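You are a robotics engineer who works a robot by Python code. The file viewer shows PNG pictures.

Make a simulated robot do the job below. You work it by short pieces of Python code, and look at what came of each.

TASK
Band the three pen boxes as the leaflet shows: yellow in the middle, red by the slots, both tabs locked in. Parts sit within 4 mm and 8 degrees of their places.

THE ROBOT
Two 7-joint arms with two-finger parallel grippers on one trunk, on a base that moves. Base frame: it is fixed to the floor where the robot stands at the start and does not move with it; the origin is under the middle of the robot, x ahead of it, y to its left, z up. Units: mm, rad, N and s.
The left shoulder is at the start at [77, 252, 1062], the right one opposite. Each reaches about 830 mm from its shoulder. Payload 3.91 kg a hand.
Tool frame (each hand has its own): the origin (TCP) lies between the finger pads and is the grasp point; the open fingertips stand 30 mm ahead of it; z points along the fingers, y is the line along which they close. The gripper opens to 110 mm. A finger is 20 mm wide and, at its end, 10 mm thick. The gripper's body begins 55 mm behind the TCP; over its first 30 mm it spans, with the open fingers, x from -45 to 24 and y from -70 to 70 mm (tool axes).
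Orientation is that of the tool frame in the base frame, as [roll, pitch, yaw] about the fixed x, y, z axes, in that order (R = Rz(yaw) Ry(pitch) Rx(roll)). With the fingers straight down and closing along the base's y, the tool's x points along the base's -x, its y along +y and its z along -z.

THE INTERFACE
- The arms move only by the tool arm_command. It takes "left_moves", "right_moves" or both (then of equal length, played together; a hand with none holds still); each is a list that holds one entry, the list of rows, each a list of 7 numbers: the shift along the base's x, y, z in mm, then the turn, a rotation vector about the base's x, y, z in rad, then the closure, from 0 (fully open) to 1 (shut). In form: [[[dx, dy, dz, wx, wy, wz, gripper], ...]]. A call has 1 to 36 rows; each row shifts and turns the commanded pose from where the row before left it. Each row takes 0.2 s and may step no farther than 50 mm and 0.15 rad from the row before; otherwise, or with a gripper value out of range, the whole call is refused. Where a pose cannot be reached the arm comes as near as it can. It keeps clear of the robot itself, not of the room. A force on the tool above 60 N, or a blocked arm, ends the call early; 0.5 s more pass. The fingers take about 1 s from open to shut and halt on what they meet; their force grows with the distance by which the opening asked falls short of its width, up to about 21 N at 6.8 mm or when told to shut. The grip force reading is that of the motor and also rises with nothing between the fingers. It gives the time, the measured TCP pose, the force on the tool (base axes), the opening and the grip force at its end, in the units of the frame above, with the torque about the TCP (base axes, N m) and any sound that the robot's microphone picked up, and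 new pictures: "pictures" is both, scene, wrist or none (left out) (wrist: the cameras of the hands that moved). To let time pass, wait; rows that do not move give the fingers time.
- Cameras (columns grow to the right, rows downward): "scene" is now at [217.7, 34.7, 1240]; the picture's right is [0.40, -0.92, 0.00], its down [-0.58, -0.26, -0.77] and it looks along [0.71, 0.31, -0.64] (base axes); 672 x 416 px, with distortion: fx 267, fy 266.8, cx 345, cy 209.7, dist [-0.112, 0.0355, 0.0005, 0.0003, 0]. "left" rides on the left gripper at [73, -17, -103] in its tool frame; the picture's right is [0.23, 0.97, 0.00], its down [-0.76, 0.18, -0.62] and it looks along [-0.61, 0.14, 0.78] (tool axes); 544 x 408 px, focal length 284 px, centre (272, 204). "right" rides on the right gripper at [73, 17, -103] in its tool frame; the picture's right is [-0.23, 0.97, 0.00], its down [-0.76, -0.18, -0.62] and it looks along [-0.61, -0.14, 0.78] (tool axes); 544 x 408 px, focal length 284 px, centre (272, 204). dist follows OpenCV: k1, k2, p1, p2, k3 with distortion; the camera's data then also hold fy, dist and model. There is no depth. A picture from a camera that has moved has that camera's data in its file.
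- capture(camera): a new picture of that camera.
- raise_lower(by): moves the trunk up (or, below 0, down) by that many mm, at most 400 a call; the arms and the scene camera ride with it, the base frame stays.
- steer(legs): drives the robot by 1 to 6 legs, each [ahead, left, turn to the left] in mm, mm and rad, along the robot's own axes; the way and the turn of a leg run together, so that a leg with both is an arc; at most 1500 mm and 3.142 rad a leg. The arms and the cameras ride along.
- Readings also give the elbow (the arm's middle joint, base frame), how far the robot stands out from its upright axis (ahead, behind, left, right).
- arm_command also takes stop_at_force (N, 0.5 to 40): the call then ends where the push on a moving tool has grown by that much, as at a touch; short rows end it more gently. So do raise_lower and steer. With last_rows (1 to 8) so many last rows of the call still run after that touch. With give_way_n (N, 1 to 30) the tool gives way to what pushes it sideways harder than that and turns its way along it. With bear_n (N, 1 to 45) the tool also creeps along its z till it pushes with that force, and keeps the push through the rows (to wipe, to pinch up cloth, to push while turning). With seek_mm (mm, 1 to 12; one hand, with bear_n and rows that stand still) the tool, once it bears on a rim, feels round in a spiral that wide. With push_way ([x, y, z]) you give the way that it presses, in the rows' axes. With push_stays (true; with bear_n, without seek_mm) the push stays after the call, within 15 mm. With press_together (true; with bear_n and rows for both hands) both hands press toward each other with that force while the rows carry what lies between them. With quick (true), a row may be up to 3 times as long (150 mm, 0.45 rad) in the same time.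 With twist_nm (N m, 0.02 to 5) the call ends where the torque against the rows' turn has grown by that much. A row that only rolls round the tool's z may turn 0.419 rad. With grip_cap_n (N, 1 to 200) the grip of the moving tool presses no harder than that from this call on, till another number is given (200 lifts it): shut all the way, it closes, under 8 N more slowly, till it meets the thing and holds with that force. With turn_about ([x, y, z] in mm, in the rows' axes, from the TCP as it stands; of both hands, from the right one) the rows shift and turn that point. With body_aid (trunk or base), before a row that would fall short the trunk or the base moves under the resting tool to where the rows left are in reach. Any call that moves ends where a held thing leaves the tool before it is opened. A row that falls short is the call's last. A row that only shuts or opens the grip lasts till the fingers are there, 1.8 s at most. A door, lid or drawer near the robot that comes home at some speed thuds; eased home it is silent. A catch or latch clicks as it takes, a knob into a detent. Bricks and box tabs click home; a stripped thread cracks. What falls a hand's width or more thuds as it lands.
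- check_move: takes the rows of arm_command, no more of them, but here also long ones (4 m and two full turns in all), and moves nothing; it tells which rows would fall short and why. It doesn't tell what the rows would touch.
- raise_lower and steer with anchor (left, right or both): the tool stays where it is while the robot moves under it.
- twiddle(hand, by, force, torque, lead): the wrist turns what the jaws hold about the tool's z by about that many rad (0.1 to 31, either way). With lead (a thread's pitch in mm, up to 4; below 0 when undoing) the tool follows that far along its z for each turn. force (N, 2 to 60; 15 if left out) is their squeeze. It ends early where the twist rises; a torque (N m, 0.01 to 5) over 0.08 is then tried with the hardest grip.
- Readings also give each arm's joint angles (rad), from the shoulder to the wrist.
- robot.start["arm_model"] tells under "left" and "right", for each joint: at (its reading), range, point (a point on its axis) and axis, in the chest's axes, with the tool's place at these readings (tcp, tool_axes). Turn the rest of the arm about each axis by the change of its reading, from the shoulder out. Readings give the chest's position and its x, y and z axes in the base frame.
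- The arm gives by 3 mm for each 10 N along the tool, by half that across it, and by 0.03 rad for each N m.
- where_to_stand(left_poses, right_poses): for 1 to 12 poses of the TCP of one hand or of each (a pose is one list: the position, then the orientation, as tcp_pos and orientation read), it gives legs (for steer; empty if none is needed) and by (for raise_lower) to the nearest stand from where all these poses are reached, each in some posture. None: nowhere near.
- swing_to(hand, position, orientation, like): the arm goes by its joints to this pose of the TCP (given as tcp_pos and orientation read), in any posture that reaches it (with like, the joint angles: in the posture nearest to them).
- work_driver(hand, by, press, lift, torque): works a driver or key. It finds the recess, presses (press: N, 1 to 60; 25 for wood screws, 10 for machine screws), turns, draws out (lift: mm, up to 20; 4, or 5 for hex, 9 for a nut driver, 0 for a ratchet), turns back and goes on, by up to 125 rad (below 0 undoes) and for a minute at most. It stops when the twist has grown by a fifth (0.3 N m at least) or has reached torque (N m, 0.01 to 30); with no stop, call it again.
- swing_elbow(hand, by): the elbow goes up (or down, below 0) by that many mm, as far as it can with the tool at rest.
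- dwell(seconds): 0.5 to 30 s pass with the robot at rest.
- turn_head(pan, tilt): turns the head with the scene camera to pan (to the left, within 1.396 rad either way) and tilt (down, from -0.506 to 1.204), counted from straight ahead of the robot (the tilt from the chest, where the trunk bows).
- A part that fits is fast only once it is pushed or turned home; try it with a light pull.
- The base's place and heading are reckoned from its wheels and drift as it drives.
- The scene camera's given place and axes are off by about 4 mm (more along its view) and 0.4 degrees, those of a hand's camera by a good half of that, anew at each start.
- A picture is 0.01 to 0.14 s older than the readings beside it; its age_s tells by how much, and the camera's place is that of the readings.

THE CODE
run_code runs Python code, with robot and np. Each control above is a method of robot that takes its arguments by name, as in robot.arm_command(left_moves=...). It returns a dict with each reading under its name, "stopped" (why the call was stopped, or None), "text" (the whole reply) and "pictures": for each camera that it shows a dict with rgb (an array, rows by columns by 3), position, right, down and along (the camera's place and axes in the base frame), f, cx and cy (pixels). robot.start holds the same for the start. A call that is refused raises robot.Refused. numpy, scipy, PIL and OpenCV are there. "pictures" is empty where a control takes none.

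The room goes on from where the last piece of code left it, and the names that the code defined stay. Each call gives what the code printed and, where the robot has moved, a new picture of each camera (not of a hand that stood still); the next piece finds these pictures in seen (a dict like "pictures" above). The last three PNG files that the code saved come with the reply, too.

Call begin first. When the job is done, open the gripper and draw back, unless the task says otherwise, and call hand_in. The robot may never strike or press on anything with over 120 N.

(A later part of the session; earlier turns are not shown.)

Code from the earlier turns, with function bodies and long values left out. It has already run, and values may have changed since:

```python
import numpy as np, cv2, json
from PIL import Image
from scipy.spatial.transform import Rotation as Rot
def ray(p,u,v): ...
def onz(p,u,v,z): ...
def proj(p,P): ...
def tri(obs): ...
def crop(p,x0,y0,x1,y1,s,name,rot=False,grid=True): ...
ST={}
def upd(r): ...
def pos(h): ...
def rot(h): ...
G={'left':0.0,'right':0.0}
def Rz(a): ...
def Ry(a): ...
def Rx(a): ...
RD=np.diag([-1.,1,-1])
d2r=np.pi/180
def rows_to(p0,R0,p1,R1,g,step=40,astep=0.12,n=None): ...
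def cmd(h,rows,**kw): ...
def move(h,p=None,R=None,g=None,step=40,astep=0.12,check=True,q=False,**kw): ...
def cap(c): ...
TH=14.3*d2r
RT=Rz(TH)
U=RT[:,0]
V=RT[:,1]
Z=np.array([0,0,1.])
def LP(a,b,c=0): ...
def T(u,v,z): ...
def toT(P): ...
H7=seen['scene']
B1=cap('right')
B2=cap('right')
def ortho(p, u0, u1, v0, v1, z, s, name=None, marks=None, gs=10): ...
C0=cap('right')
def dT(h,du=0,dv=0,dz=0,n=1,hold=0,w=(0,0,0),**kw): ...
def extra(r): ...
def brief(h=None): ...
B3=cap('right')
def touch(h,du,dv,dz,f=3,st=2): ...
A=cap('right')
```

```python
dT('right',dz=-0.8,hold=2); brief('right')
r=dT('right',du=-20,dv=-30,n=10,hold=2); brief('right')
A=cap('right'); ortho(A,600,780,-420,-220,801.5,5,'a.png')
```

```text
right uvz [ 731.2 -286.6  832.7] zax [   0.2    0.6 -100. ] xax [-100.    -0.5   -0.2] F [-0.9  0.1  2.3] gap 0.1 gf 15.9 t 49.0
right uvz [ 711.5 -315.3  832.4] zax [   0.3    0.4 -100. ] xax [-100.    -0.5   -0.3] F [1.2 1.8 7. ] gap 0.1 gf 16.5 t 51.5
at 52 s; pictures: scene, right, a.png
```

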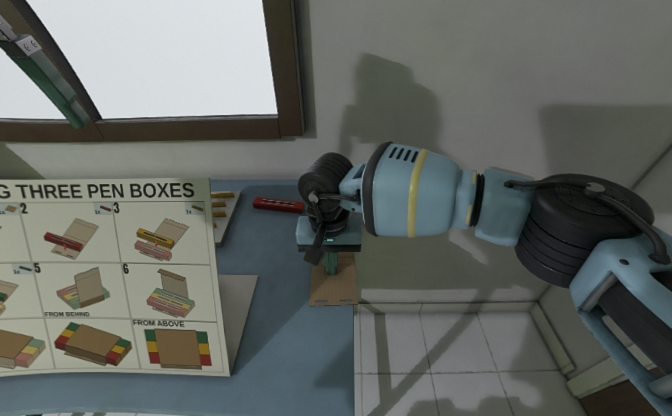

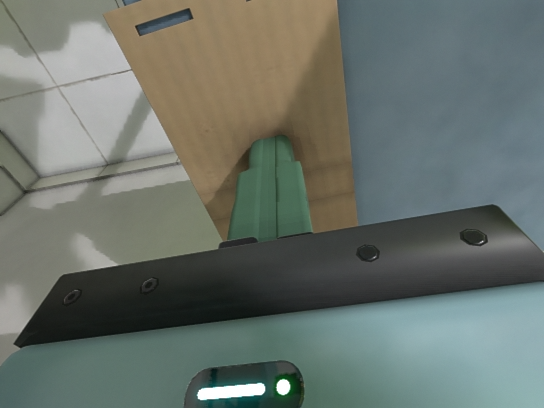

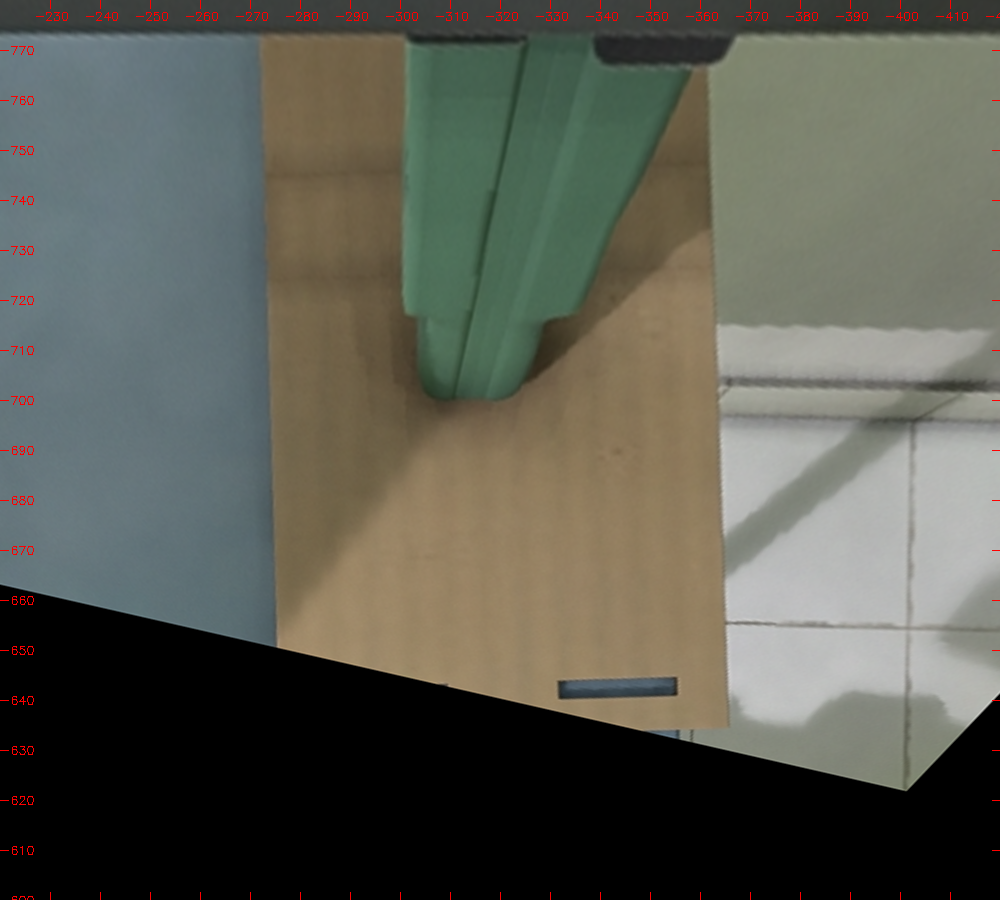

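```python
r=dT('right',dv=-17,w=(0,0,-4.5*d2r),n=8,hold=2); brief('right')
dT('right',dz=15,n=3)
move('right',T(690,-335,930),RT@RD,g=0)
A=cap('right'); ortho(A,600,860,-420,-220,801.5,4,'a.png')
```

```text
right uvz [ 711.1 -332.8  831.6] zax [   0.4    0.4 -100. ] xax [-99.7   7.8  -0.4] F [-0.2  1.9  7.6] gap 0.1 gf 16.2 t 53.6
right uvz [ 691.  -334.5  933.2] zax [  -0.     0.6 -100. ] xax [-100.    -0.2    0. ] F [-0.   0.6  1.4] gap 109.5 gf 0.4 t 55.6
at 56 s; pictures: scene, right, a.png
```

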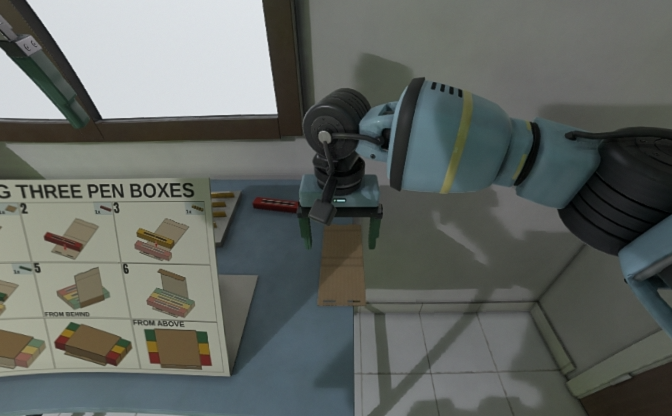

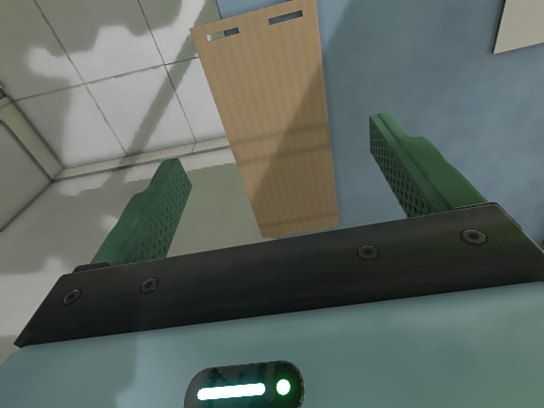

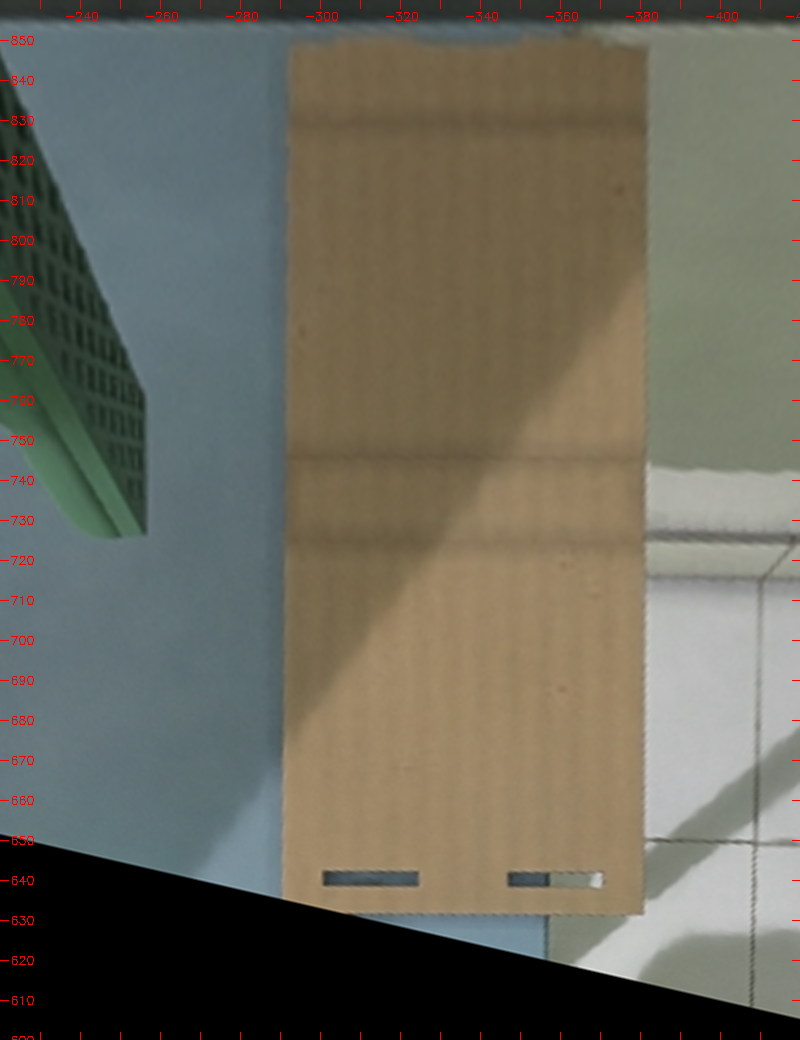

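```python
AM=robot.start['arm_model']
def fk(h,q):
    m=AM[h];R=np.eye(3);t=np.zeros(3);pts=[];axs=[]
    for i in range(7):
        a=np.array(m['axis'][i]);a=a/np.linalg.norm(a);p=np.array(m['point'][i])
        pts.append(R@p+t);axs.append(R@a)
        Ri=cv2.Rodrigues(a*(q[i]-m['at'][i]))[0];ti=p-Ri@p
        t=R@ti+t;R=R@Ri
    return R@np.array(m['tcp'])+t,R@np.array(m['tool_axes']).T,np.array(pts),np.array(axs)
def chest_now(): return np.array(ST['chest position']),np.array(ST['chest axes']).T
c,Rc=chest_now()
for h in('left','right'):
    p,R,pts,_=fk(h,ST[h+'_joint angles']);print(Rc@p+c-pos(h),ST[h+'_joint angles'],toT(ST[h+'_elbow']),toT(Rc@pts[3]+c),toT(Rc@pts[5]+c))
def ik(h,p,R,q0,chest,it=60):
    c,Rc=chest;p=Rc.T@(p-c);R=Rc.T@R;q=np.array(q0,float);lo,hi=np.array(AM[h]['range']).T
    lo=lo+0.05;hi=hi-0.05
    for k in range(it):
        P,Q,pts,ax=fk(h,q)
        e=np.r_[(p-P)/300,cv2.Rodrigues(R@Q.T)[0].ravel()]
        if np.linalg.norm(e)<2e-3:break
        J=np.r_[np.cross(ax,P-pts).T/300,ax.T]
        for _ in range(2):
            dq=J.T@np.linalg.solve(J@J.T+1e-3*np.eye(6),e)
            blk=((q<=lo+1e-6)&(dq<0))|((q>=hi-1e-6)&(dq>0))
            if not blk.any():break
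            J[:,blk]=0
        dq*=min(1,0.4/np.abs(dq).max());q=np.clip(q+dq,lo,hi)
    return q,np.linalg.norm(e),[toT(Rc@x+c) for x in (pts[3],pts[5])]
def chest_at(u,v,hd,z=1072.5,pitch=32.2*d2r,off=63):
    Rb=RT@Rz(hd*d2r);return T(u,v,z)+Rb[:,0]*off,Rb@Ry(pitch)
def Rtool(z,x):
    z=RT@np.array(z,float);z/=np.linalg.norm(z);x=RT@np.array(x,float);x-=z*(x@z);x/=np.linalg.norm(x)
    return np.stack([x,np.cross(z,x),z],1)
print(toT(list(ST['robot x, y, heading'][:2])+[0]),ST['chest position'])
np.set_printoptions(precision=2,suppress=True,linewidth=150)
def foldpose(a,sg=1):
    a=a*d2r
    a1=min(a,np.pi/2)
    h2=np.array([724+21.5*np.cos(a1),801+21.5*np.sin(a1)])
    p=h2+55*np.array([np.cos(a),np.sin(a)])
    return T(p[0],-393,p[1]),Rtool([0,1,0],[sg*np.cos(a),0,sg*np.sin(a)])
qr=ST['right_joint angles'];ql=ST['left_joint angles']
for stand in [(200,-450,0),(300,-600,25),(380,-680,45),(450,-780,60)]:
    ch=chest_at(*stand);print('stand',stand)
    for sg in(1,-1):
        q=qr
        for a in(0,45,90,130,165):
            q,e,pt=ik('right',*foldpose(a,sg),q,ch);print(sg,a,q,round(e,3),np.round(pt[0]))
```

```text
[ 0.3  0.2 -0.2] [0.234, 2.358, 0.67, 1.611, 2.199, -1.58, 0.735] [ 332.4  139.1 1295.6] [ 333.3  140.2 1294.4] [ 608.8   16.1 1356.9]
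[-0.1  0.9  1. ] [2.276, 0.171, -1.6, 1.398, -1.426, 1.585, -1.92] [ 558.1 -611.  1112.1] [ 558.4 -613.5 1113.6] [ 691.  -334.9 1124.2]
[ 153.  -334.5    0. ] [288.5, -270.2, 1076.6]
stand (200, -450, 0)
1 0 [ 1.87 -0.2  -2.13  0.08 -2.81 -1.34 -2.95] 0.562 [ 586. -611.  963.]
1 45 [ 2.15 -0.35 -2.49  0.08 -2.81 -1.15 -2.95] 1.107 [ 586. -571. 1042.]
1 90 [ 2.26 -0.35 -2.52  0.08 -2.81 -1.13 -2.95] 1.719 [ 585. -571. 1096.]
1 130 [ 2.22 -0.35 -2.52  0.08 -2.81 -0.98 -2.95] 2.364 [ 587. -571. 1076.]
1 165 [ 2.12 -0.35 -2.52  0.08 -2.81 -0.06 -2.95] 2.969 [ 587. -571. 1039.]
-1 0 [ 1.11 -0.12 -0.18  1.05 -1.63  1.34 -2.95] 0.165 [ 496. -715.  807.]
-1 45 [ 0.68  0.27 -0.2   1.69 -1.82  1.07 -2.95] 1.106 [ 380. -868.  790.]
-1 90 [ 2.03  0.45 -1.98  1.57 -2.45 -0.6  -2.47] 0.001 [ 588. -823. 1017.]
-1 130 [ 1.82  0.54 -1.75  1.69 -2.81 -0.45 -2.95] 0.02 [ 565. -847.  966.]
-1 165 [ 2.21  0.43 -2.01  1.69 -2.81 -0.39 -2.95] 0.511 [ 594. -815. 1072.]
stand (300, -600, 25)
1 0 [ 2.39  0.49 -2.15  1.83 -2.81  0.12 -2.95] 0.695 [ 807. -790. 1123.]
1 45 [ 2.57  0.56 -2.2   2.18 -2.81  0.85 -2.95] 1.011 [ 753. -759. 1250.]
1 90 [ 2.79 -0.35 -2.52  2.31 -2.81  1.63 -2.95] 0.912 [ 636. -577. 1261.]
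1 130 [ 2.92 -0.35 -2.52  2.46 -2.81  1.47 -2.95] 1.399 [ 636. -577. 1261.]
1 165 [ 2.92 -0.35 -2.52  2.46 -2.81  1.51 -2.95] 1.91 [ 636. -577. 1261.]
-1 0 [ 1.74  0.67 -1.85  1.71 -1.88 -0.46 -1.67] 0.0 [ 787. -855.  947.]
-1 45 [ 1.58  0.75 -1.53  1.9  -1.74 -0.19 -2.68] 0.0 [ 770. -884.  924.]
-1 90 [ 1.17  0.66 -1.07  2.09 -2.48  0.18 -2.95] 0.0 [ 712. -889.  842.]
-1 130 [ 1.57  0.75 -1.42  2.14 -2.81  0.19 -2.95] 0.22 [ 770. -885.  924.]
-1 165 [ 2.21  0.59 -1.88  2.24 -2.81  0.47 -2.95] 0.55 [ 812. -818. 1075.]
stand (380, -680, 45)
1 0 [ 2.69 -0.35 -2.52  2.36 -2.81  1.69 -1.88] 0.678 [ 715. -516. 1203.]
1 45 [ 2.81 -0.35 -2.52  2.44 -2.81  1.69 -2.6 ] 0.573 [ 701. -530. 1236.]
1 90 [ 2.8  -0.35 -2.52  2.46 -2.81  1.81 -2.95] 0.634 [ 703. -528. 1232.]
1 130 [ 2.92 -0.35 -2.52  2.46 -2.81  1.47 -2.95] 1.215 [ 688. -544. 1261.]
1 165 [ 2.92 -0.35 -2.52  2.46 -2.81  1.44 -2.95] 1.776 [ 688. -544. 1261.]
-1 0 [ 0.7   0.66 -0.68  2.04 -2.79  0.11 -1.33] 0.0 [ 792. -892.  793.]
-1 45 [ 0.7   0.62 -0.63  2.21 -2.81  0.31 -2.08] 0.0 [ 787. -884.  788.]
-1 90 [ 0.65  0.51 -0.62  2.33 -2.81  0.48 -2.95] 0.04 [ 755. -870.  766.]
-1 130 [ 1.21  0.97 -1.05  2.36 -2.81  0.44 -2.95] 0.538 [ 829. -899.  825.]
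-1 165 [ 1.21  0.94 -1.01  2.44 -2.81  0.79 -2.95] 0.766 [ 928. -866.  966.]
stand (450, -780, 60)
1 0 [ 2.54 -0.18 -2.52  2.27 -2.81  1.74 -2.02] 0.546 [ 796. -532. 1168.]
1 45 [ 2.68 -0.23 -2.52  2.36 -2.81  1.75 -2.71] 0.438 [ 770. -543. 1208.]
1 90 [ 2.92 -0.35 -2.52  2.46 -2.81  1.63 -2.95] 0.548 [ 732. -534. 1202.]
1 130 [ 2.92 -0.35 -2.52  2.46 -2.81  1.42 -2.95] 1.105 [ 712. -569. 1261.]
1 165 [ 2.92 -0.35 -2.52  2.46 -2.81  1.82 -2.95] 1.734 [ 712. -569. 1261.]
-1 0 [ 0.46  0.31 -0.38  2.08 -2.79  0.29 -1.66] 0.001 [ 785. -885.  740.]
-1 45 [ 0.47  0.18 -0.34  2.24 -2.81  0.52 -2.51] 0.0 [ 749. -864.  731.]
-1 90 [ 0.64  0.41 -0.49  2.3  -2.81  0.59 -2.95] 0.206 [ 837. -853.  754.]
-1 130 [ 1.04  0.94 -0.85  2.35 -2.81  0.61 -2.95] 0.738 [ 896. -889.  790.]
-1 165 [ 1.05  0.86 -0.78  2.42 -2.81  1.06 -2.95] 0.852 [1018. -823.  937.]
at 56 s; pictures: none, as the robot has not moved
```

```python
rng=np.random.default_rng(0)
def margin(h,q):
    lo,hi=np.array(AM[h]['range']).T;return np.minimum(q-lo,hi-q).min()
def search(h,poses,ch,n=30):
    lo,hi=np.array(AM[h]['range']).T;out=[]
    for k in range(n):
        q=rng.uniform(lo,hi);Q=[];E=[];ok=True
        for ps in poses:
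            q,e,pt=ik(h,*ps,q,ch,it=40)
            if e>0.01:ok=False;break
            Q.append(q);E.append(pt[0])
        if ok: out.append((min(margin(h,x) for x in Q),np.array(Q),np.array(E)))
    out.sort(key=lambda x:-x[0]);return out
import time
t0=time.time()
for stand in [(300,-600,25),(380,-700,40),(300,-750,35)]:
    ch=chest_at(*stand);print('stand',stand)
    for sg in(1,-1):
        o=search('right',[foldpose(a,sg) for a in(0,30,60,90,115,140,165)],ch,30)
        print(' sg',sg,len(o))
        for m,Q,E in o[:3]: print('  ',round(m,2),Q[0],Q[-1],np.round(E[0]),np.round(E[-1]))
print(time.time()-t0)
```

```text
stand (300, -600, 25)
 sg 1 13
   0.36 [ 1.24  0.65 -1.16  1.71 -0.24  0.21 -0.47] [ 1.8   0.63 -1.99  2.13 -1.11 -0.62 -2.26] [ 723. -878.  849.] [ 793. -840.  956.]
   0.36 [ 1.13  0.6  -1.01  1.71 -0.73  0.25 -0.06] [ 1.97  0.54 -2.2   2.13 -1.12 -0.79 -2.14] [ 703. -875.  827.] [ 806. -809.  997.]
   0.36 [ 1.16  0.61 -1.05  1.71 -0.61  0.24 -0.15] [ 1.93  0.57 -2.15  2.13 -1.12 -0.75 -2.17] [ 708. -876.  833.] [ 804. -817.  988.]
 sg -1 15
   0.36 [ 1.29  0.66 -1.24  1.71  0.05  0.2   2.41] [ 1.65  0.67 -1.82  2.13 -1.08 -0.5   0.76] [ 732. -878.  860.] [ 777. -859.  925.]
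   0.36 [ 1.56  0.69 -1.62  1.71  1.    0.32  1.63] [ 1.14  0.66 -1.25  2.13 -0.35 -0.19 -0.21] [ 769. -869.  913.] [ 702. -890.  832.]
   0.36 [ 1.62  0.69 -1.69  1.71  1.1   0.37  1.56] [ 1.1   0.65 -1.2   2.13 -0.18 -0.18 -0.4 ] [ 775. -865.  924.] [ 694. -891.  825.]
stand (380, -700, 40)
 sg 1 19
   0.28 [ 0.96  0.61 -0.95  1.92 -0.31 -0.11 -0.59] [ 1.74  0.49 -2.    2.18 -0.83 -1.01 -2.57] [ 811. -892.  805.] [ 902. -763.  934.]
   0.28 [ 1.01  0.64 -1.01  1.92 -0.62 -0.14 -0.24] [ 1.88  0.42 -2.15  2.18 -0.82 -1.12 -2.45] [ 822. -891.  814.] [ 906. -734.  968.]
   0.28 [ 1.01  0.64 -1.02  1.92 -0.65 -0.14 -0.21] [ 1.89  0.41 -2.16  2.18 -0.81 -1.13 -2.44] [ 823. -891.  815.] [ 906. -732.  971.]
code18:28: RuntimeWarning: divide by zero encountered in scalar divide
  dq*=min(1,0.4/np.abs(dq).max());q=np.clip(q+dq,lo,hi)
 sg -1 11
   0.28 [ 0.92  0.59 -0.89  1.92  0.1  -0.11  2.11] [ 1.52  0.55 -1.77  2.18 -0.81 -0.85  0.38] [ 800. -892.  796.] [ 884. -802.  884.]
   0.28 [ 0.8   0.49 -0.72  1.92  0.91 -0.19  1.19] [ 1.02  0.52 -1.24  2.18 -0.58 -0.54 -0.17] [ 763. -888.  772.] [ 802. -859.  794.]
   0.28 [ 0.74  0.43 -0.63  1.92  1.06 -0.26  0.99] [ 0.94  0.49 -1.16  2.18 -0.5  -0.5  -0.31] [ 742. -884.  761.] [ 784. -865.  782.]
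stand (300, -750, 35)
 sg 1 11
   0.62 [ 1.3   0.46 -1.13  1.5   0.04  0.09 -0.77] [ 1.8   0.42 -1.9   1.87 -0.88 -0.69 -2.34] [ 758. -887.  840.] [ 815. -832.  949.]
   0.59 [ 1.31  0.46 -1.15  1.5   0.15  0.09 -0.87] [ 1.73  0.44 -1.82  1.87 -0.87 -0.64 -2.41] [ 760. -886.  842.] [ 810. -841.  933.]
   0.14 [ 1.26  0.44 -1.08  1.5   2.72 -0.09  2.8 ] [ 2.01  0.32 -2.16  1.87  2.26  0.87  1.01] [ 751. -886.  832.] [ 818. -795. 1006.]
 sg -1 7
   0.62 [ 1.32  0.47 -1.18  1.5   0.37  0.09  2.07] [ 1.61  0.46 -1.67  1.87 -0.83 -0.55  0.58] [ 764. -886.  846.] [ 799. -856.  903.]
   0.62 [ 1.37  0.49 -1.25  1.5   0.81  0.12  1.68] [ 1.35  0.45 -1.38  1.87 -0.63 -0.38  0.17] [ 773. -886.  857.] [ 763. -877.  846.]
   0.62 [ 1.4   0.49 -1.3   1.5   0.97  0.15  1.55] [ 1.28  0.43 -1.28  1.87 -0.51 -0.34 -0.01] [ 777. -885.  863.] [ 749. -882.  830.]
3.372445583343506
at 56 s; pictures: none, as the robot has not moved
```

```python
def where():
    x,y,hd=ST['robot x, y, heading'];p=toT([x,y,0]);return p[0],p[1],(hd-TH)/d2r
def leg(a,b):
    # from a to b (u,v,deg) as one arc leg
    d=Rz(-a[2]*d2r)@np.array([b[0]-a[0],b[1]-a[1],0]);t=(b[2]-a[2])*d2r
    if abs(t)>1e-4:
        M=np.array([[np.sin(t),-(1-np.cos(t))],[1-np.cos(t),np.sin(t)]])/t
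        d[:2]=np.linalg.solve(M,d[:2])
    return [float(d[0]),float(d[1]),float(t)]
def goto(*pts):
    a=where();legs=[]
    for b in pts: legs.append(leg(a,b));a=b
    r=upd(robot.steer(legs=legs));extra(r);print('at',np.array(where()),r['stopped']);return r
move('right',T(600,-480,1020),RT@RD)
goto((153,-600,0),(153,-600,0.001))
goto((200,-640,45),(440,-650,45))
brief()
print(toT(ST['left_elbow']),toT(ST['right_elbow']))
```

```text
right uvz [ 597.68 -479.9  1020.2 ] zax [   0.2    0.1 -100. ] xax [-100.    -0.3   -0.2] F [-0.61 -0.36  0.1 ] gap 109.5 gf 0.0 t 57.0
at [ 150.31 -598.16    0.25] None
at [ 441.69 -663.97   44.14] None
left uvz [ 540.3  -62.9 1168.9] zax [  8.9  15.7 -98.4] xax [-51.2 -84.  -18. ] F [-0.   -0.41  0.4 ] gap 110.2 gf 0.0 t 64.8
right uvz [ 863.64 -451.92 1020.2 ] zax [  -0.2   -0.3 -100. ] xax [-71.3 -70.1   0.3] F [ 0.08  1.12 -0.4 ] gap 109.5 gf 0.0 t 64.8
[ 241.53 -197.37 1291.5 ] [ 990.76 -729.73 1155.8 ]
at 65 s; pictures: scene, right, left
```

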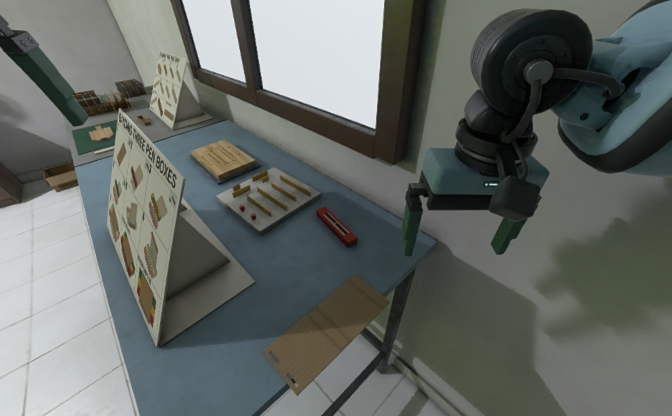

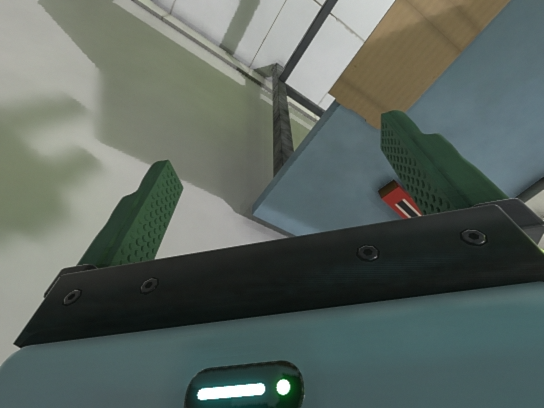

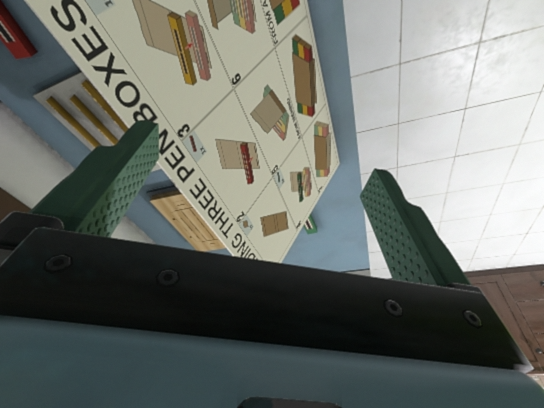

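```python
A=seen['right'];H8=seen['scene']
print('table BR',toT(onz(A,252,213,800.2)),toT(onz(H8,439,242,800.2)))
print('skirting floor',toT(onz(A,200,22,0)),toT(onz(A,255,72,0)),toT(onz(H8,440,400,0)))
print('window corner',toT(tri([(H8,392,164),(H7,311,170)])[0]))
print('red',toT(onz(H8,336,224,821)))
ortho(H8,600,1080,-420,-60,801,2.2,'a.png',gs=20)
q=ST['right_joint angles'];ch=chest_now();print(q)
p0,R0=pos('right'),rot('right');p1=T(880,-200,920);R1=Rtool([0,0,-1],[0,-1,0]);w=Rot.from_matrix(R1@R0.T).as_rotvec()
for t in np.linspace(0,1,6):
    q,e,pt=ik('right',p0+(p1-p0)*t,Rot.from_rotvec(w*t).as_matrix()@R0,q,ch);print(q,round(e,3),pt[0])
```

```text
table BR [1048.   -375.15  800.2 ] [1044.24 -371.2   800.2 ]
skirting floor [1019.21 -639.93    0.  ] [1059.71 -406.06    0.  ] [1069.88 -584.      0.  ]
window corner [1025.55 -230.95  948.83]
red [ 908.72 -177.41  821.  ]
[2.45, 0.654, -1.497, 1.943, -1.236, 1.723, -1.824]
[ 2.45  0.65 -1.5   1.94 -1.23  1.73 -1.83] 0.0 [ 989.62 -727.6  1152.89]
[ 2.39  0.53 -1.52  1.78 -1.31  1.7  -2.03] 0.0 [ 981.3  -683.97 1141.99]
[ 2.34  0.39 -1.54  1.6  -1.37  1.68 -2.25] 0.0 [ 966.69 -641.47 1130.15]
[ 2.3   0.25 -1.55  1.38 -1.42  1.66 -2.49] 0.0 [ 944.56 -599.34 1117.89]
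[ 2.26  0.09 -1.57  1.1  -1.46  1.64 -2.77] 0.0 [ 911.59 -556.16 1105.19]
[ 2.06 -0.03 -1.19  0.89 -1.9   1.77 -2.95] 0.183 [ 888.27 -532.72 1094.79]
at 65 s; pictures: a.png
```

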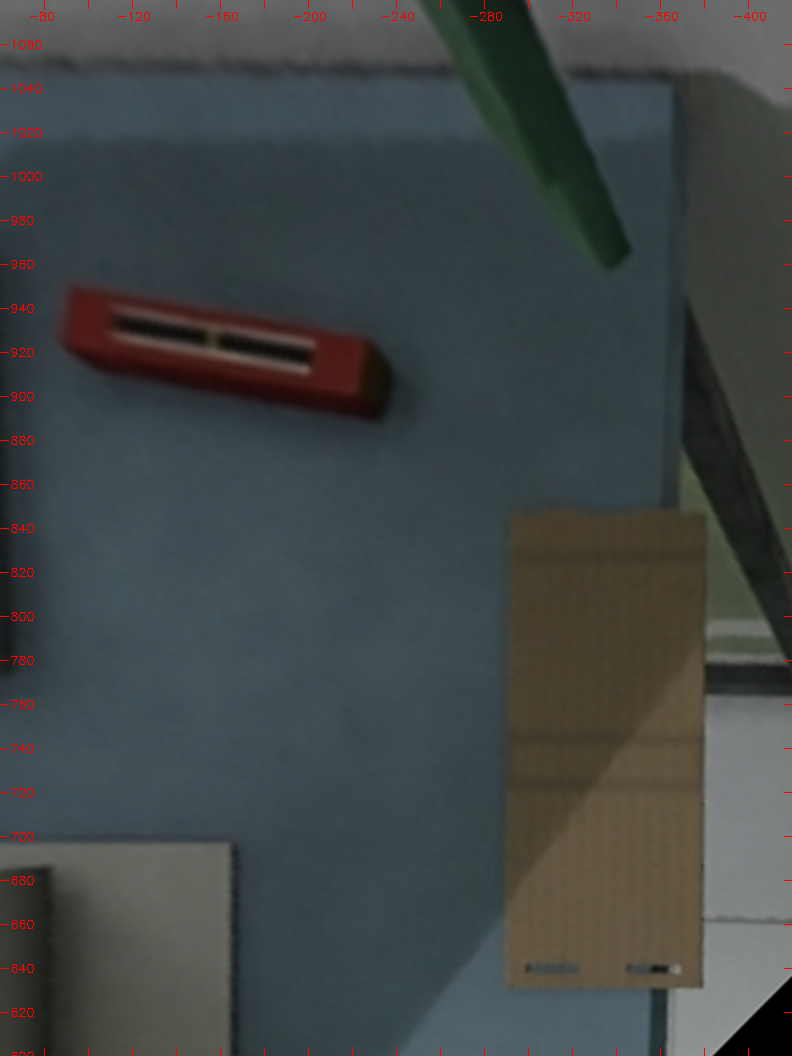

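```python
goto((392,-620,44))
def el(): print('elbows L',toT(ST['left_elbow']),'R',toT(ST['right_elbow']))
el()
move('right',T(800,-330,980),Rtool([0,0,-1],[-1,0,0]));el()
move('right',T(850,-220,950),Rtool([0,0,-1],[-0.1,1,0]));el()
print(ST['right_joint angles'])
```

```text
at [ 392.23 -616.28   43.97] None
elbows L [ 189.79 -151.78 1293.1 ] R [ 939.76 -685.66 1151.9 ]
right uvz [ 799.58 -329.92  979.3 ] zax [  -0.4   -0.3 -100. ] xax [-100.     0.3    0.4] F [ 0.53 -1.17 -0.9 ] gap 109.5 gf 0.1 t 68.2
elbows L [ 191.21 -153.49 1290.4 ] R [ 916.86 -613.16 1151.4 ]
right uvz [ 853.5  -220.03  950.7 ] zax [   0.    -0.7 -100. ] xax [-9.7 99.5 -0.7] F [ 0.21 -1.19  0.7 ] gap 109.5 gf 0.1 t 71.2
elbows L [ 189.36 -150.64 1290.8 ] R [ 866.49 -526.54 1140.4 ]
[2.382, 0.133, -1.754, 1.098, -1.283, 1.557, 0.038]
at 71 s; pictures: scene, right, left
```

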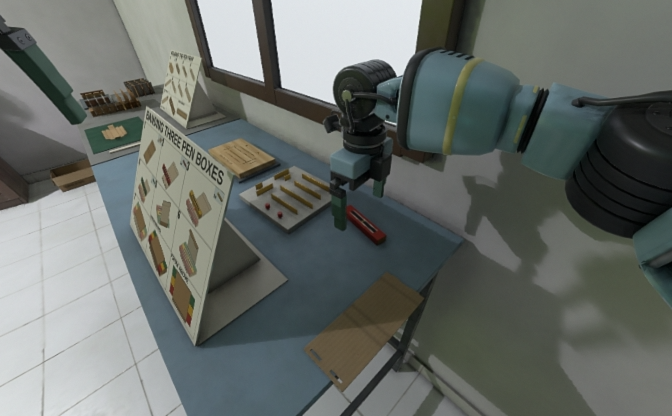

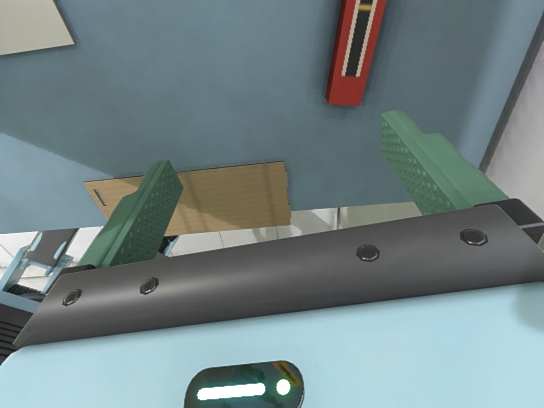

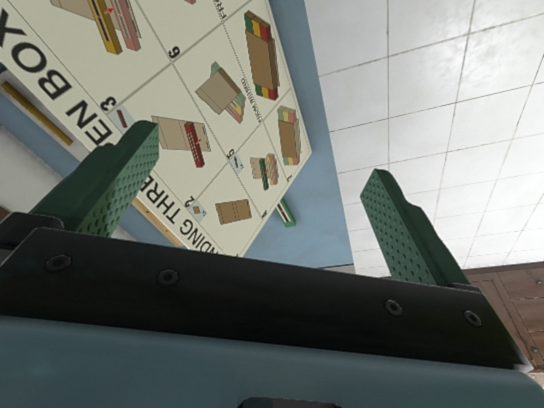

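```python
R1=seen['right']
goto((420,-600,44))
Rred=Rtool([0,0,-1],[0.15,1,0])
move('right',T(905,-160,915),Rred);el();print(ST['right_joint angles'])
R2=cap('right')
ortho(R2,860,960,-250,-80,820.2,6,'a.png')
crop(R2,180,0,400,220,4,'b.png')
```

```text
>> stops so far: 1 | stopped in leg 1: the robot was blocked (the scanner: something stands in the base's way); the commanded pose is now the measured one
at [ 401.36 -608.39   44.14] stopped in leg 1: the robot was blocked (the scanner: something stands in the base's way); the commanded pose is now the measured one
  >> stops so far: 1
right uvz [ 903.19 -157.47  915.1 ] zax [  -0.2   -0.5 -100. ] xax [15.3 98.8 -0.5] F [-0.63 -0.46  0.1 ] gap 109.5 gf 0.0 t 74.9
elbows L [ 202.91 -146.46 1292.2 ] R [ 792.78 -442.84 1089.8 ]
[2.244, -0.215, -1.789, 0.316, -1.307, 1.604, -0.127]
at 75 s; pictures: scene, right, left, a.png, b.png
```

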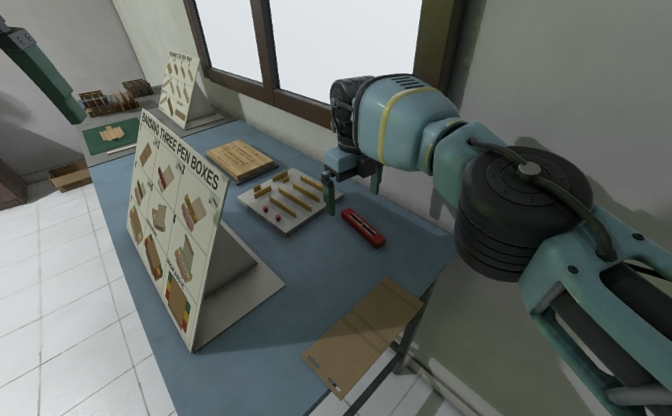

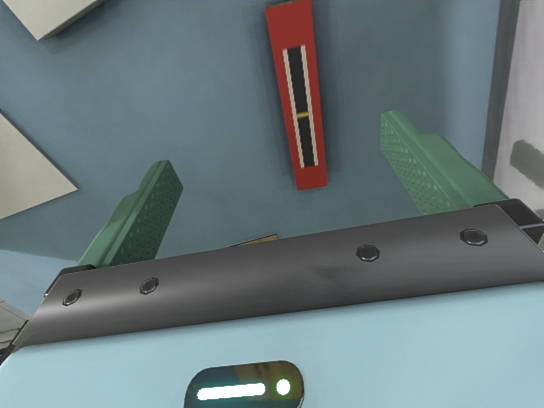

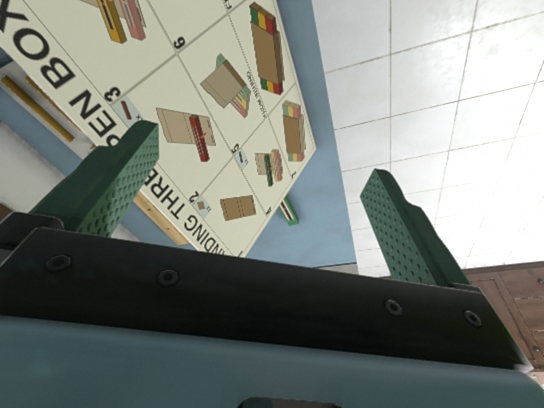

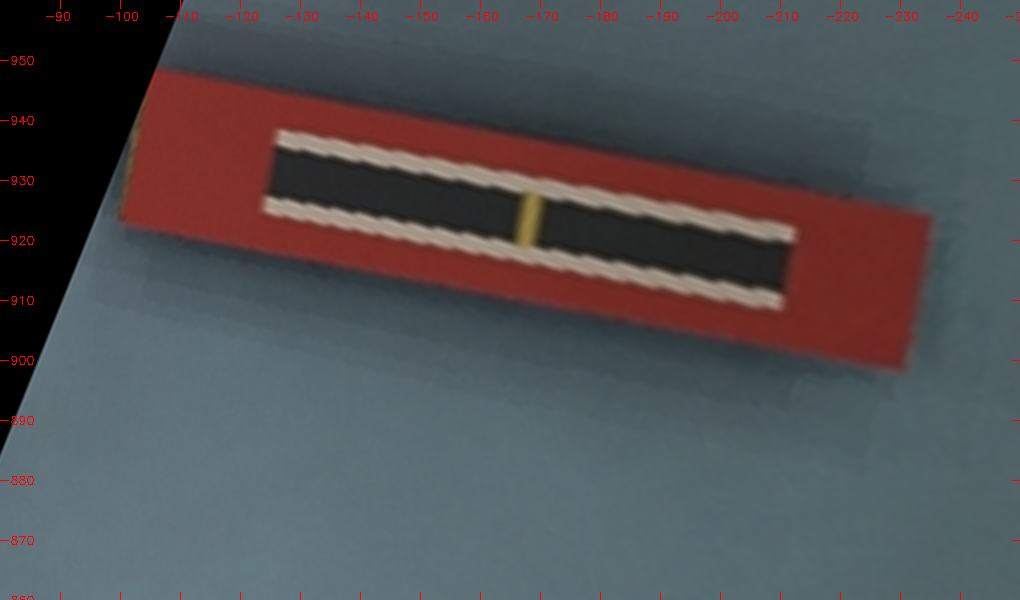

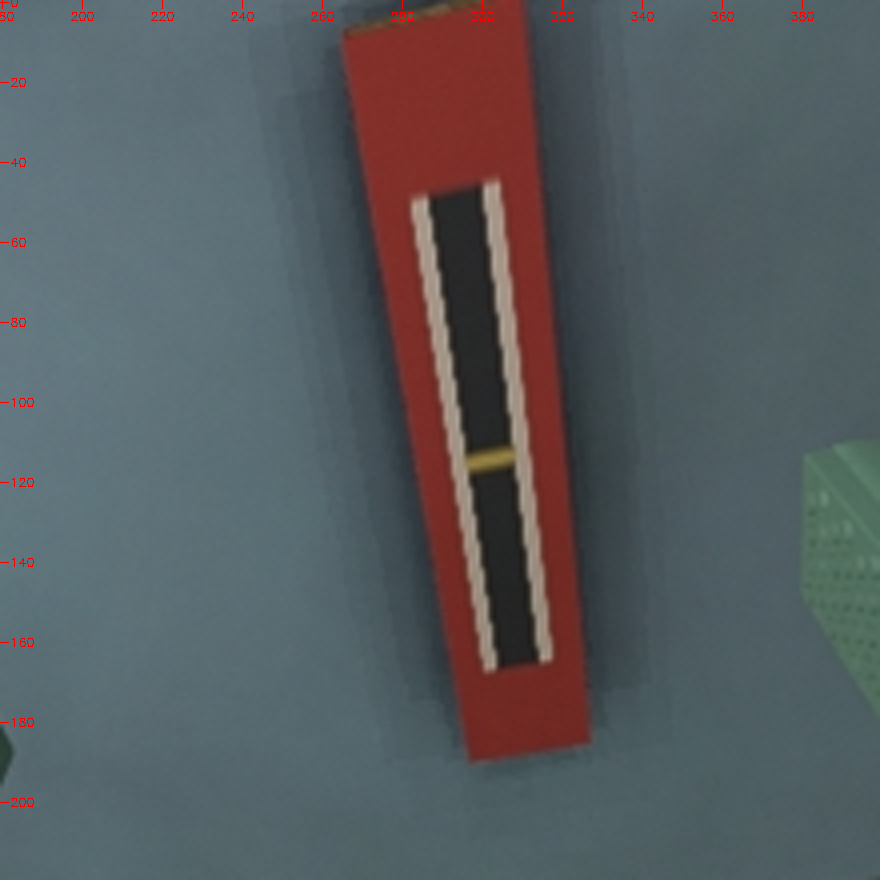

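```python
P,e=tri([(R1,365,8),(R2,302,114.3)]);print(toT(P),e)
Rred=Rtool([0,0,-1],[np.sin(10.7*d2r),np.cos(10.7*d2r),0])
goto((450,-630,44))
el();brief('right')
print(robot.check_move(right_moves=[rows_to(pos('right'),rot('right'),T(923.5,-168,835),Rred,0)])['text'])
```

```text
[ 923.53 -169.84  817.02] [array([-0.6, -0.7]), array([0.7, 0.4])]
  >> stops so far: 1
at [ 447.61 -630.19   44.03] None
elbows L [ 250.75 -165.67 1292.1 ] R [ 840.42 -468.91 1088.1 ]
right uvz [ 954.04 -181.06  916.1 ] zax [   0.2   -0.6 -100. ] xax [15.5 98.8 -0.6] F [-1.16  0.71 -0.5 ] gap 109.5 gf 0.1 t 76.4
every row is in reach
at 76 s; pictures: scene, right, left
```

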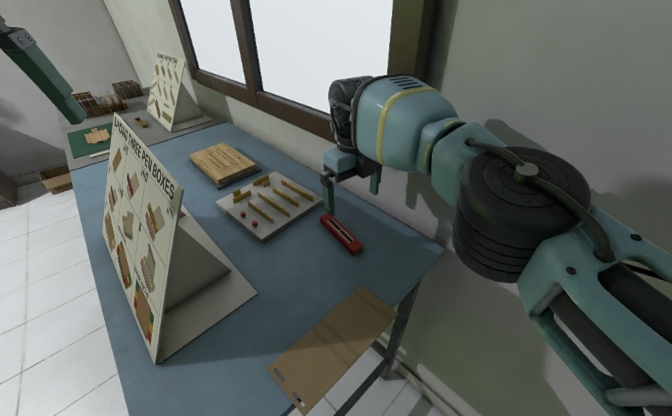

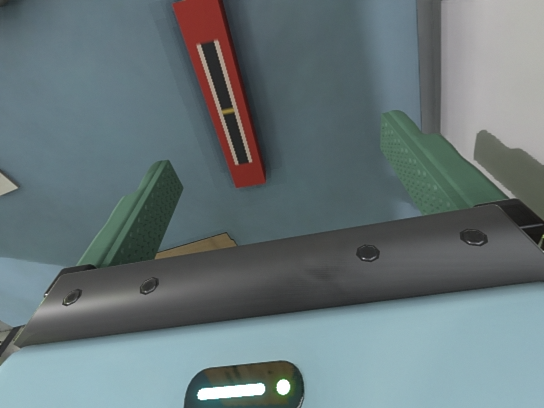

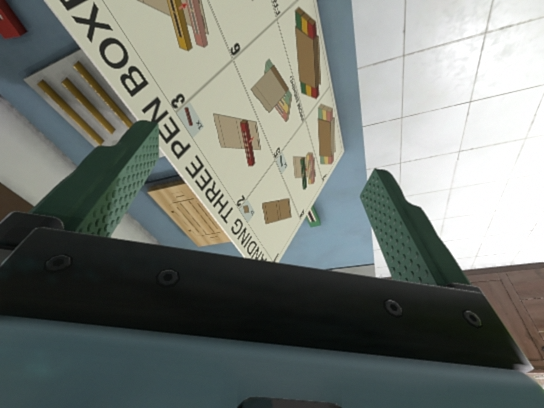

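```python
def gv(mm): return float(np.clip(1-mm/110,0,1))
def fine(h,p,R,g=None,tol=0.7,it=3,**kw):
    move(h,p,R,g,q=True,**kw)
    for i in range(it):
        e=np.array(p)-pos(h);w=Rot.from_matrix(R@rot(h).T).as_rotvec()
        if np.linalg.norm(e)<tol and np.linalg.norm(w)<0.006:break
        cmd(h,[list(map(float,list(e)+list(w)+[G[h]])),[0,0,0,0,0,0,G[h]]])
    brief(h)
def extra(r):
    out=[]
    for l in r['text'].split('\n'):
        k=l.split(':')[0]
        if k.startswith(('left_','right_','time','trunk travel','robot x','stands out','chest ','head pan','left joints allow','right joints allow','stops so far')): continue
        out.append(l)
    if out: print('  >>',' | '.join(out))
fine('right',T(922,-167,880),Rred,g=gv(60))
upd(robot.dwell(seconds=0.5))
R3=cap('right');ortho(R3,870,970,-250,-80,820.2,6,'a.png',marks=[toT(pos('right'))])
```

```text
right uvz [ 923.28 -167.33  879.4 ] zax [  -0.     0.7 -100. ] xax [18.7 98.2  0.7] F [ 0.31 -0.8  -0.2 ] gap 59.6 gf 0.1 t 80.3
at 81 s; pictures: scene, right, a.png
```

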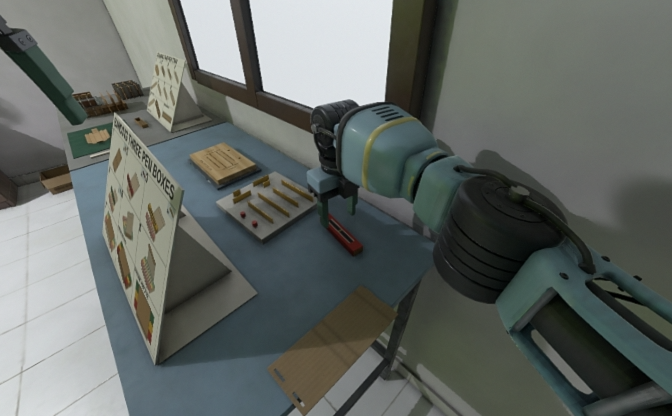

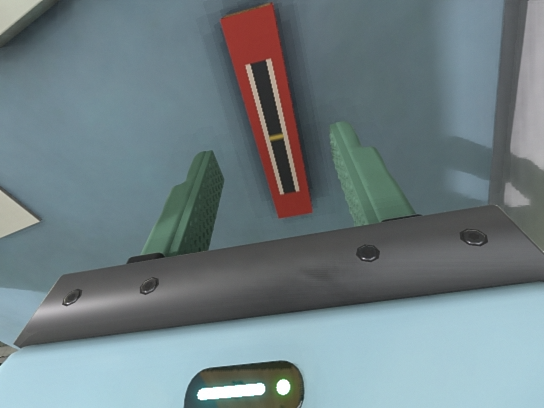

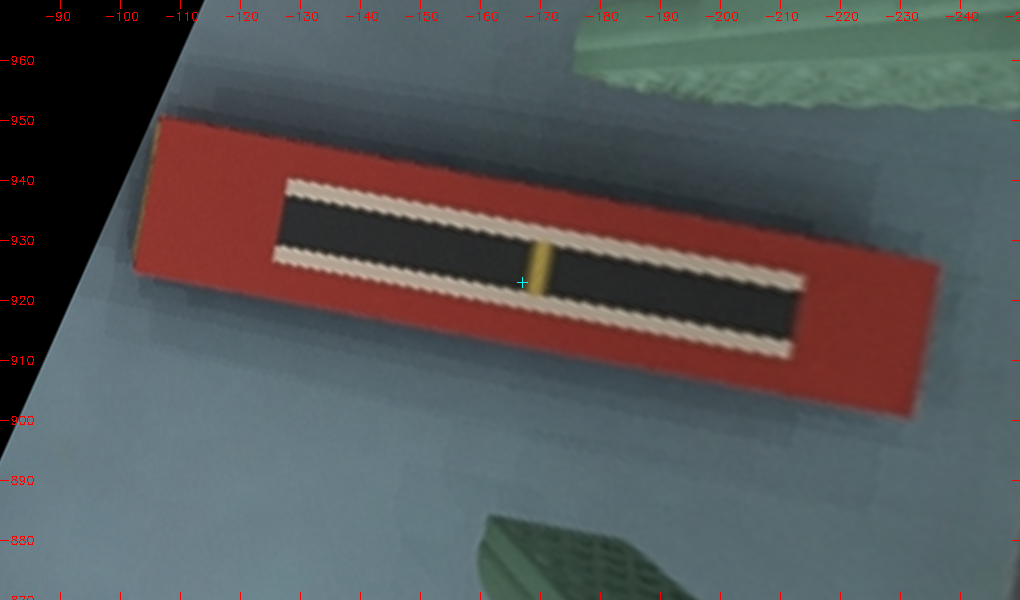

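```python
fine('right',T(925.3,-170,835),Rred)
G['right']=1.0
r=cmd('right',[[0,0,0,0,0,0,1.0]]*3,grip_cap_n=9);brief('right')
ZG={'right':toT(pos('right'))[2]}
R4=cap('right')
dT('right',dz=50,n=4,hold=2);brief('right')
R5=cap('right');crop(R5,150,0,420,260,4,'a.png')
```

```text
right uvz [ 924.79 -169.47  834.4 ] zax [   0.5    0.2 -100. ] xax [17.7 98.4  0.3] F [ 0.39 -0.51 -0.4 ] gap 59.6 gf 0.0 t 83.7
right uvz [ 924.5 -169.4  834.3] zax [   0.5    0.2 -100. ] xax [17.7 98.4  0.3] F [-0.15 -0.58 -0.7 ] gap 26.2 gf 8.0 t 86.3
  >> stopped in row 6 (right hand): the held thing left the tool; the commanded pose is now the measured one
right uvz [ 924.78 -168.33  884.6 ] zax [   0.5    0.4 -100. ] xax [17.9 98.4  0.5] F [0.   0.41 0.2 ] gap 0.0 gf 0.1 t 88.2
at 88 s; pictures: scene, right, a.png
```

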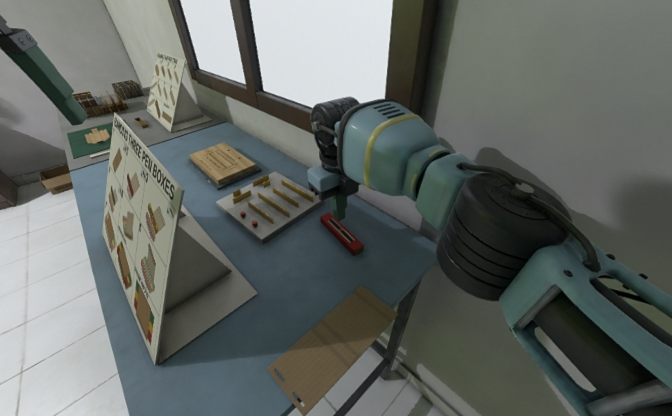

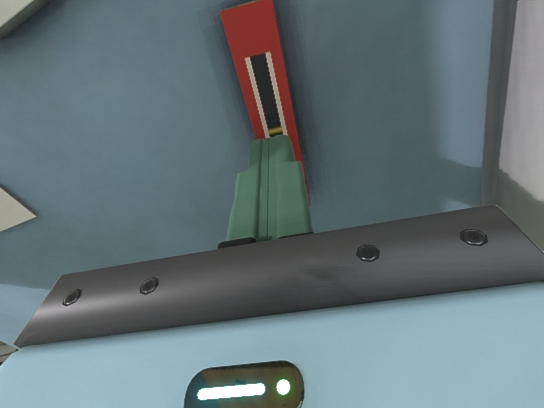

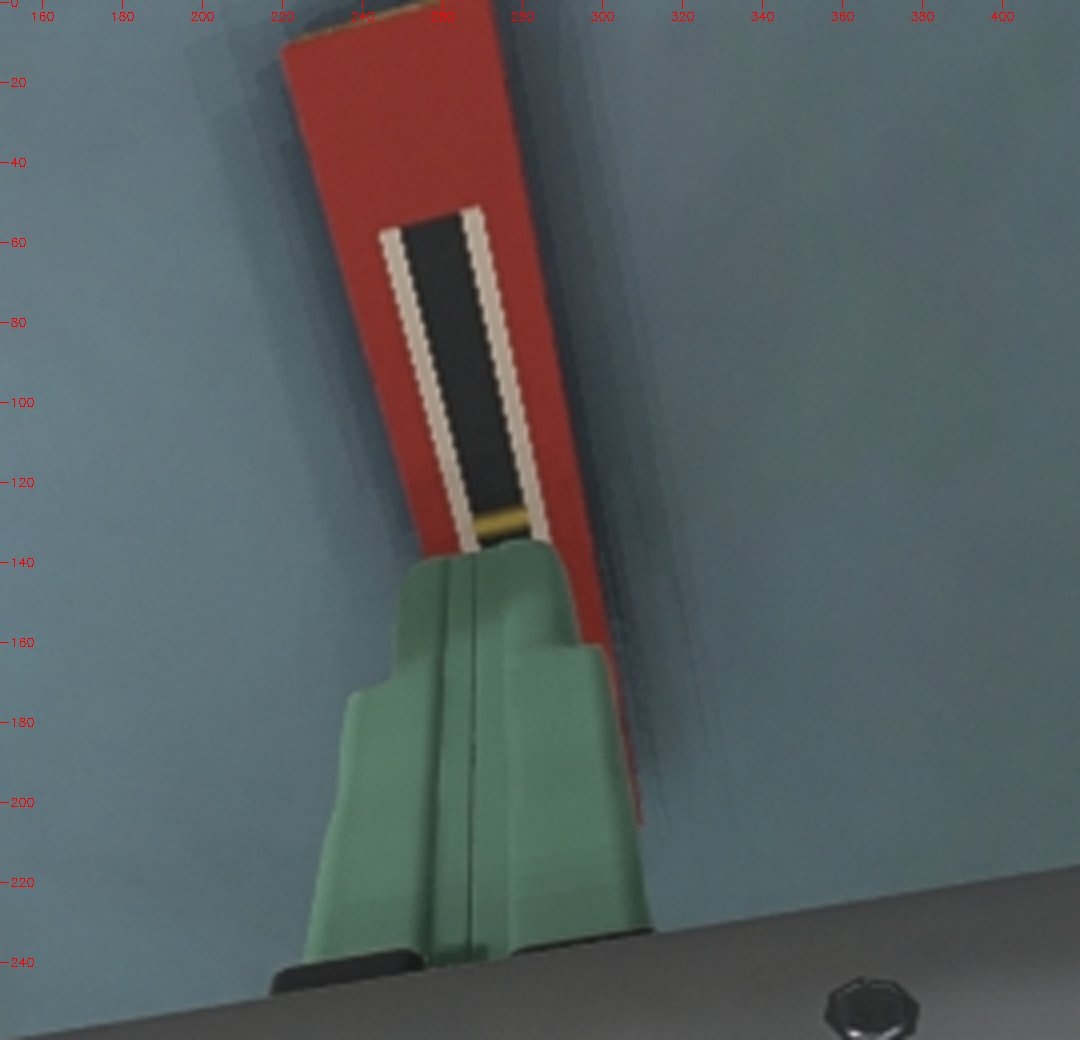

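```python
crop(R4,150,0,420,260,3,'a.png')
G['right']=gv(60)
cmd('right',[[0,0,0,0,0,0,G['right']]]*2,grip_cap_n=200);brief('right')
upd(robot.dwell(seconds=0.5))
R3=cap('right');ortho(R3,870,970,-250,-80,820.2,6,'b.png',marks=[toT(pos('right'))])
```

```text
right uvz [ 924.78 -168.33  884.5 ] zax [   0.5    0.4 -100. ] xax [17.9 98.4  0.5] F [-0.9  -0.29  0.5 ] gap 59.8 gf 0.0 t 89.4
at 90 s; pictures: scene, right, a.png, b.png
```

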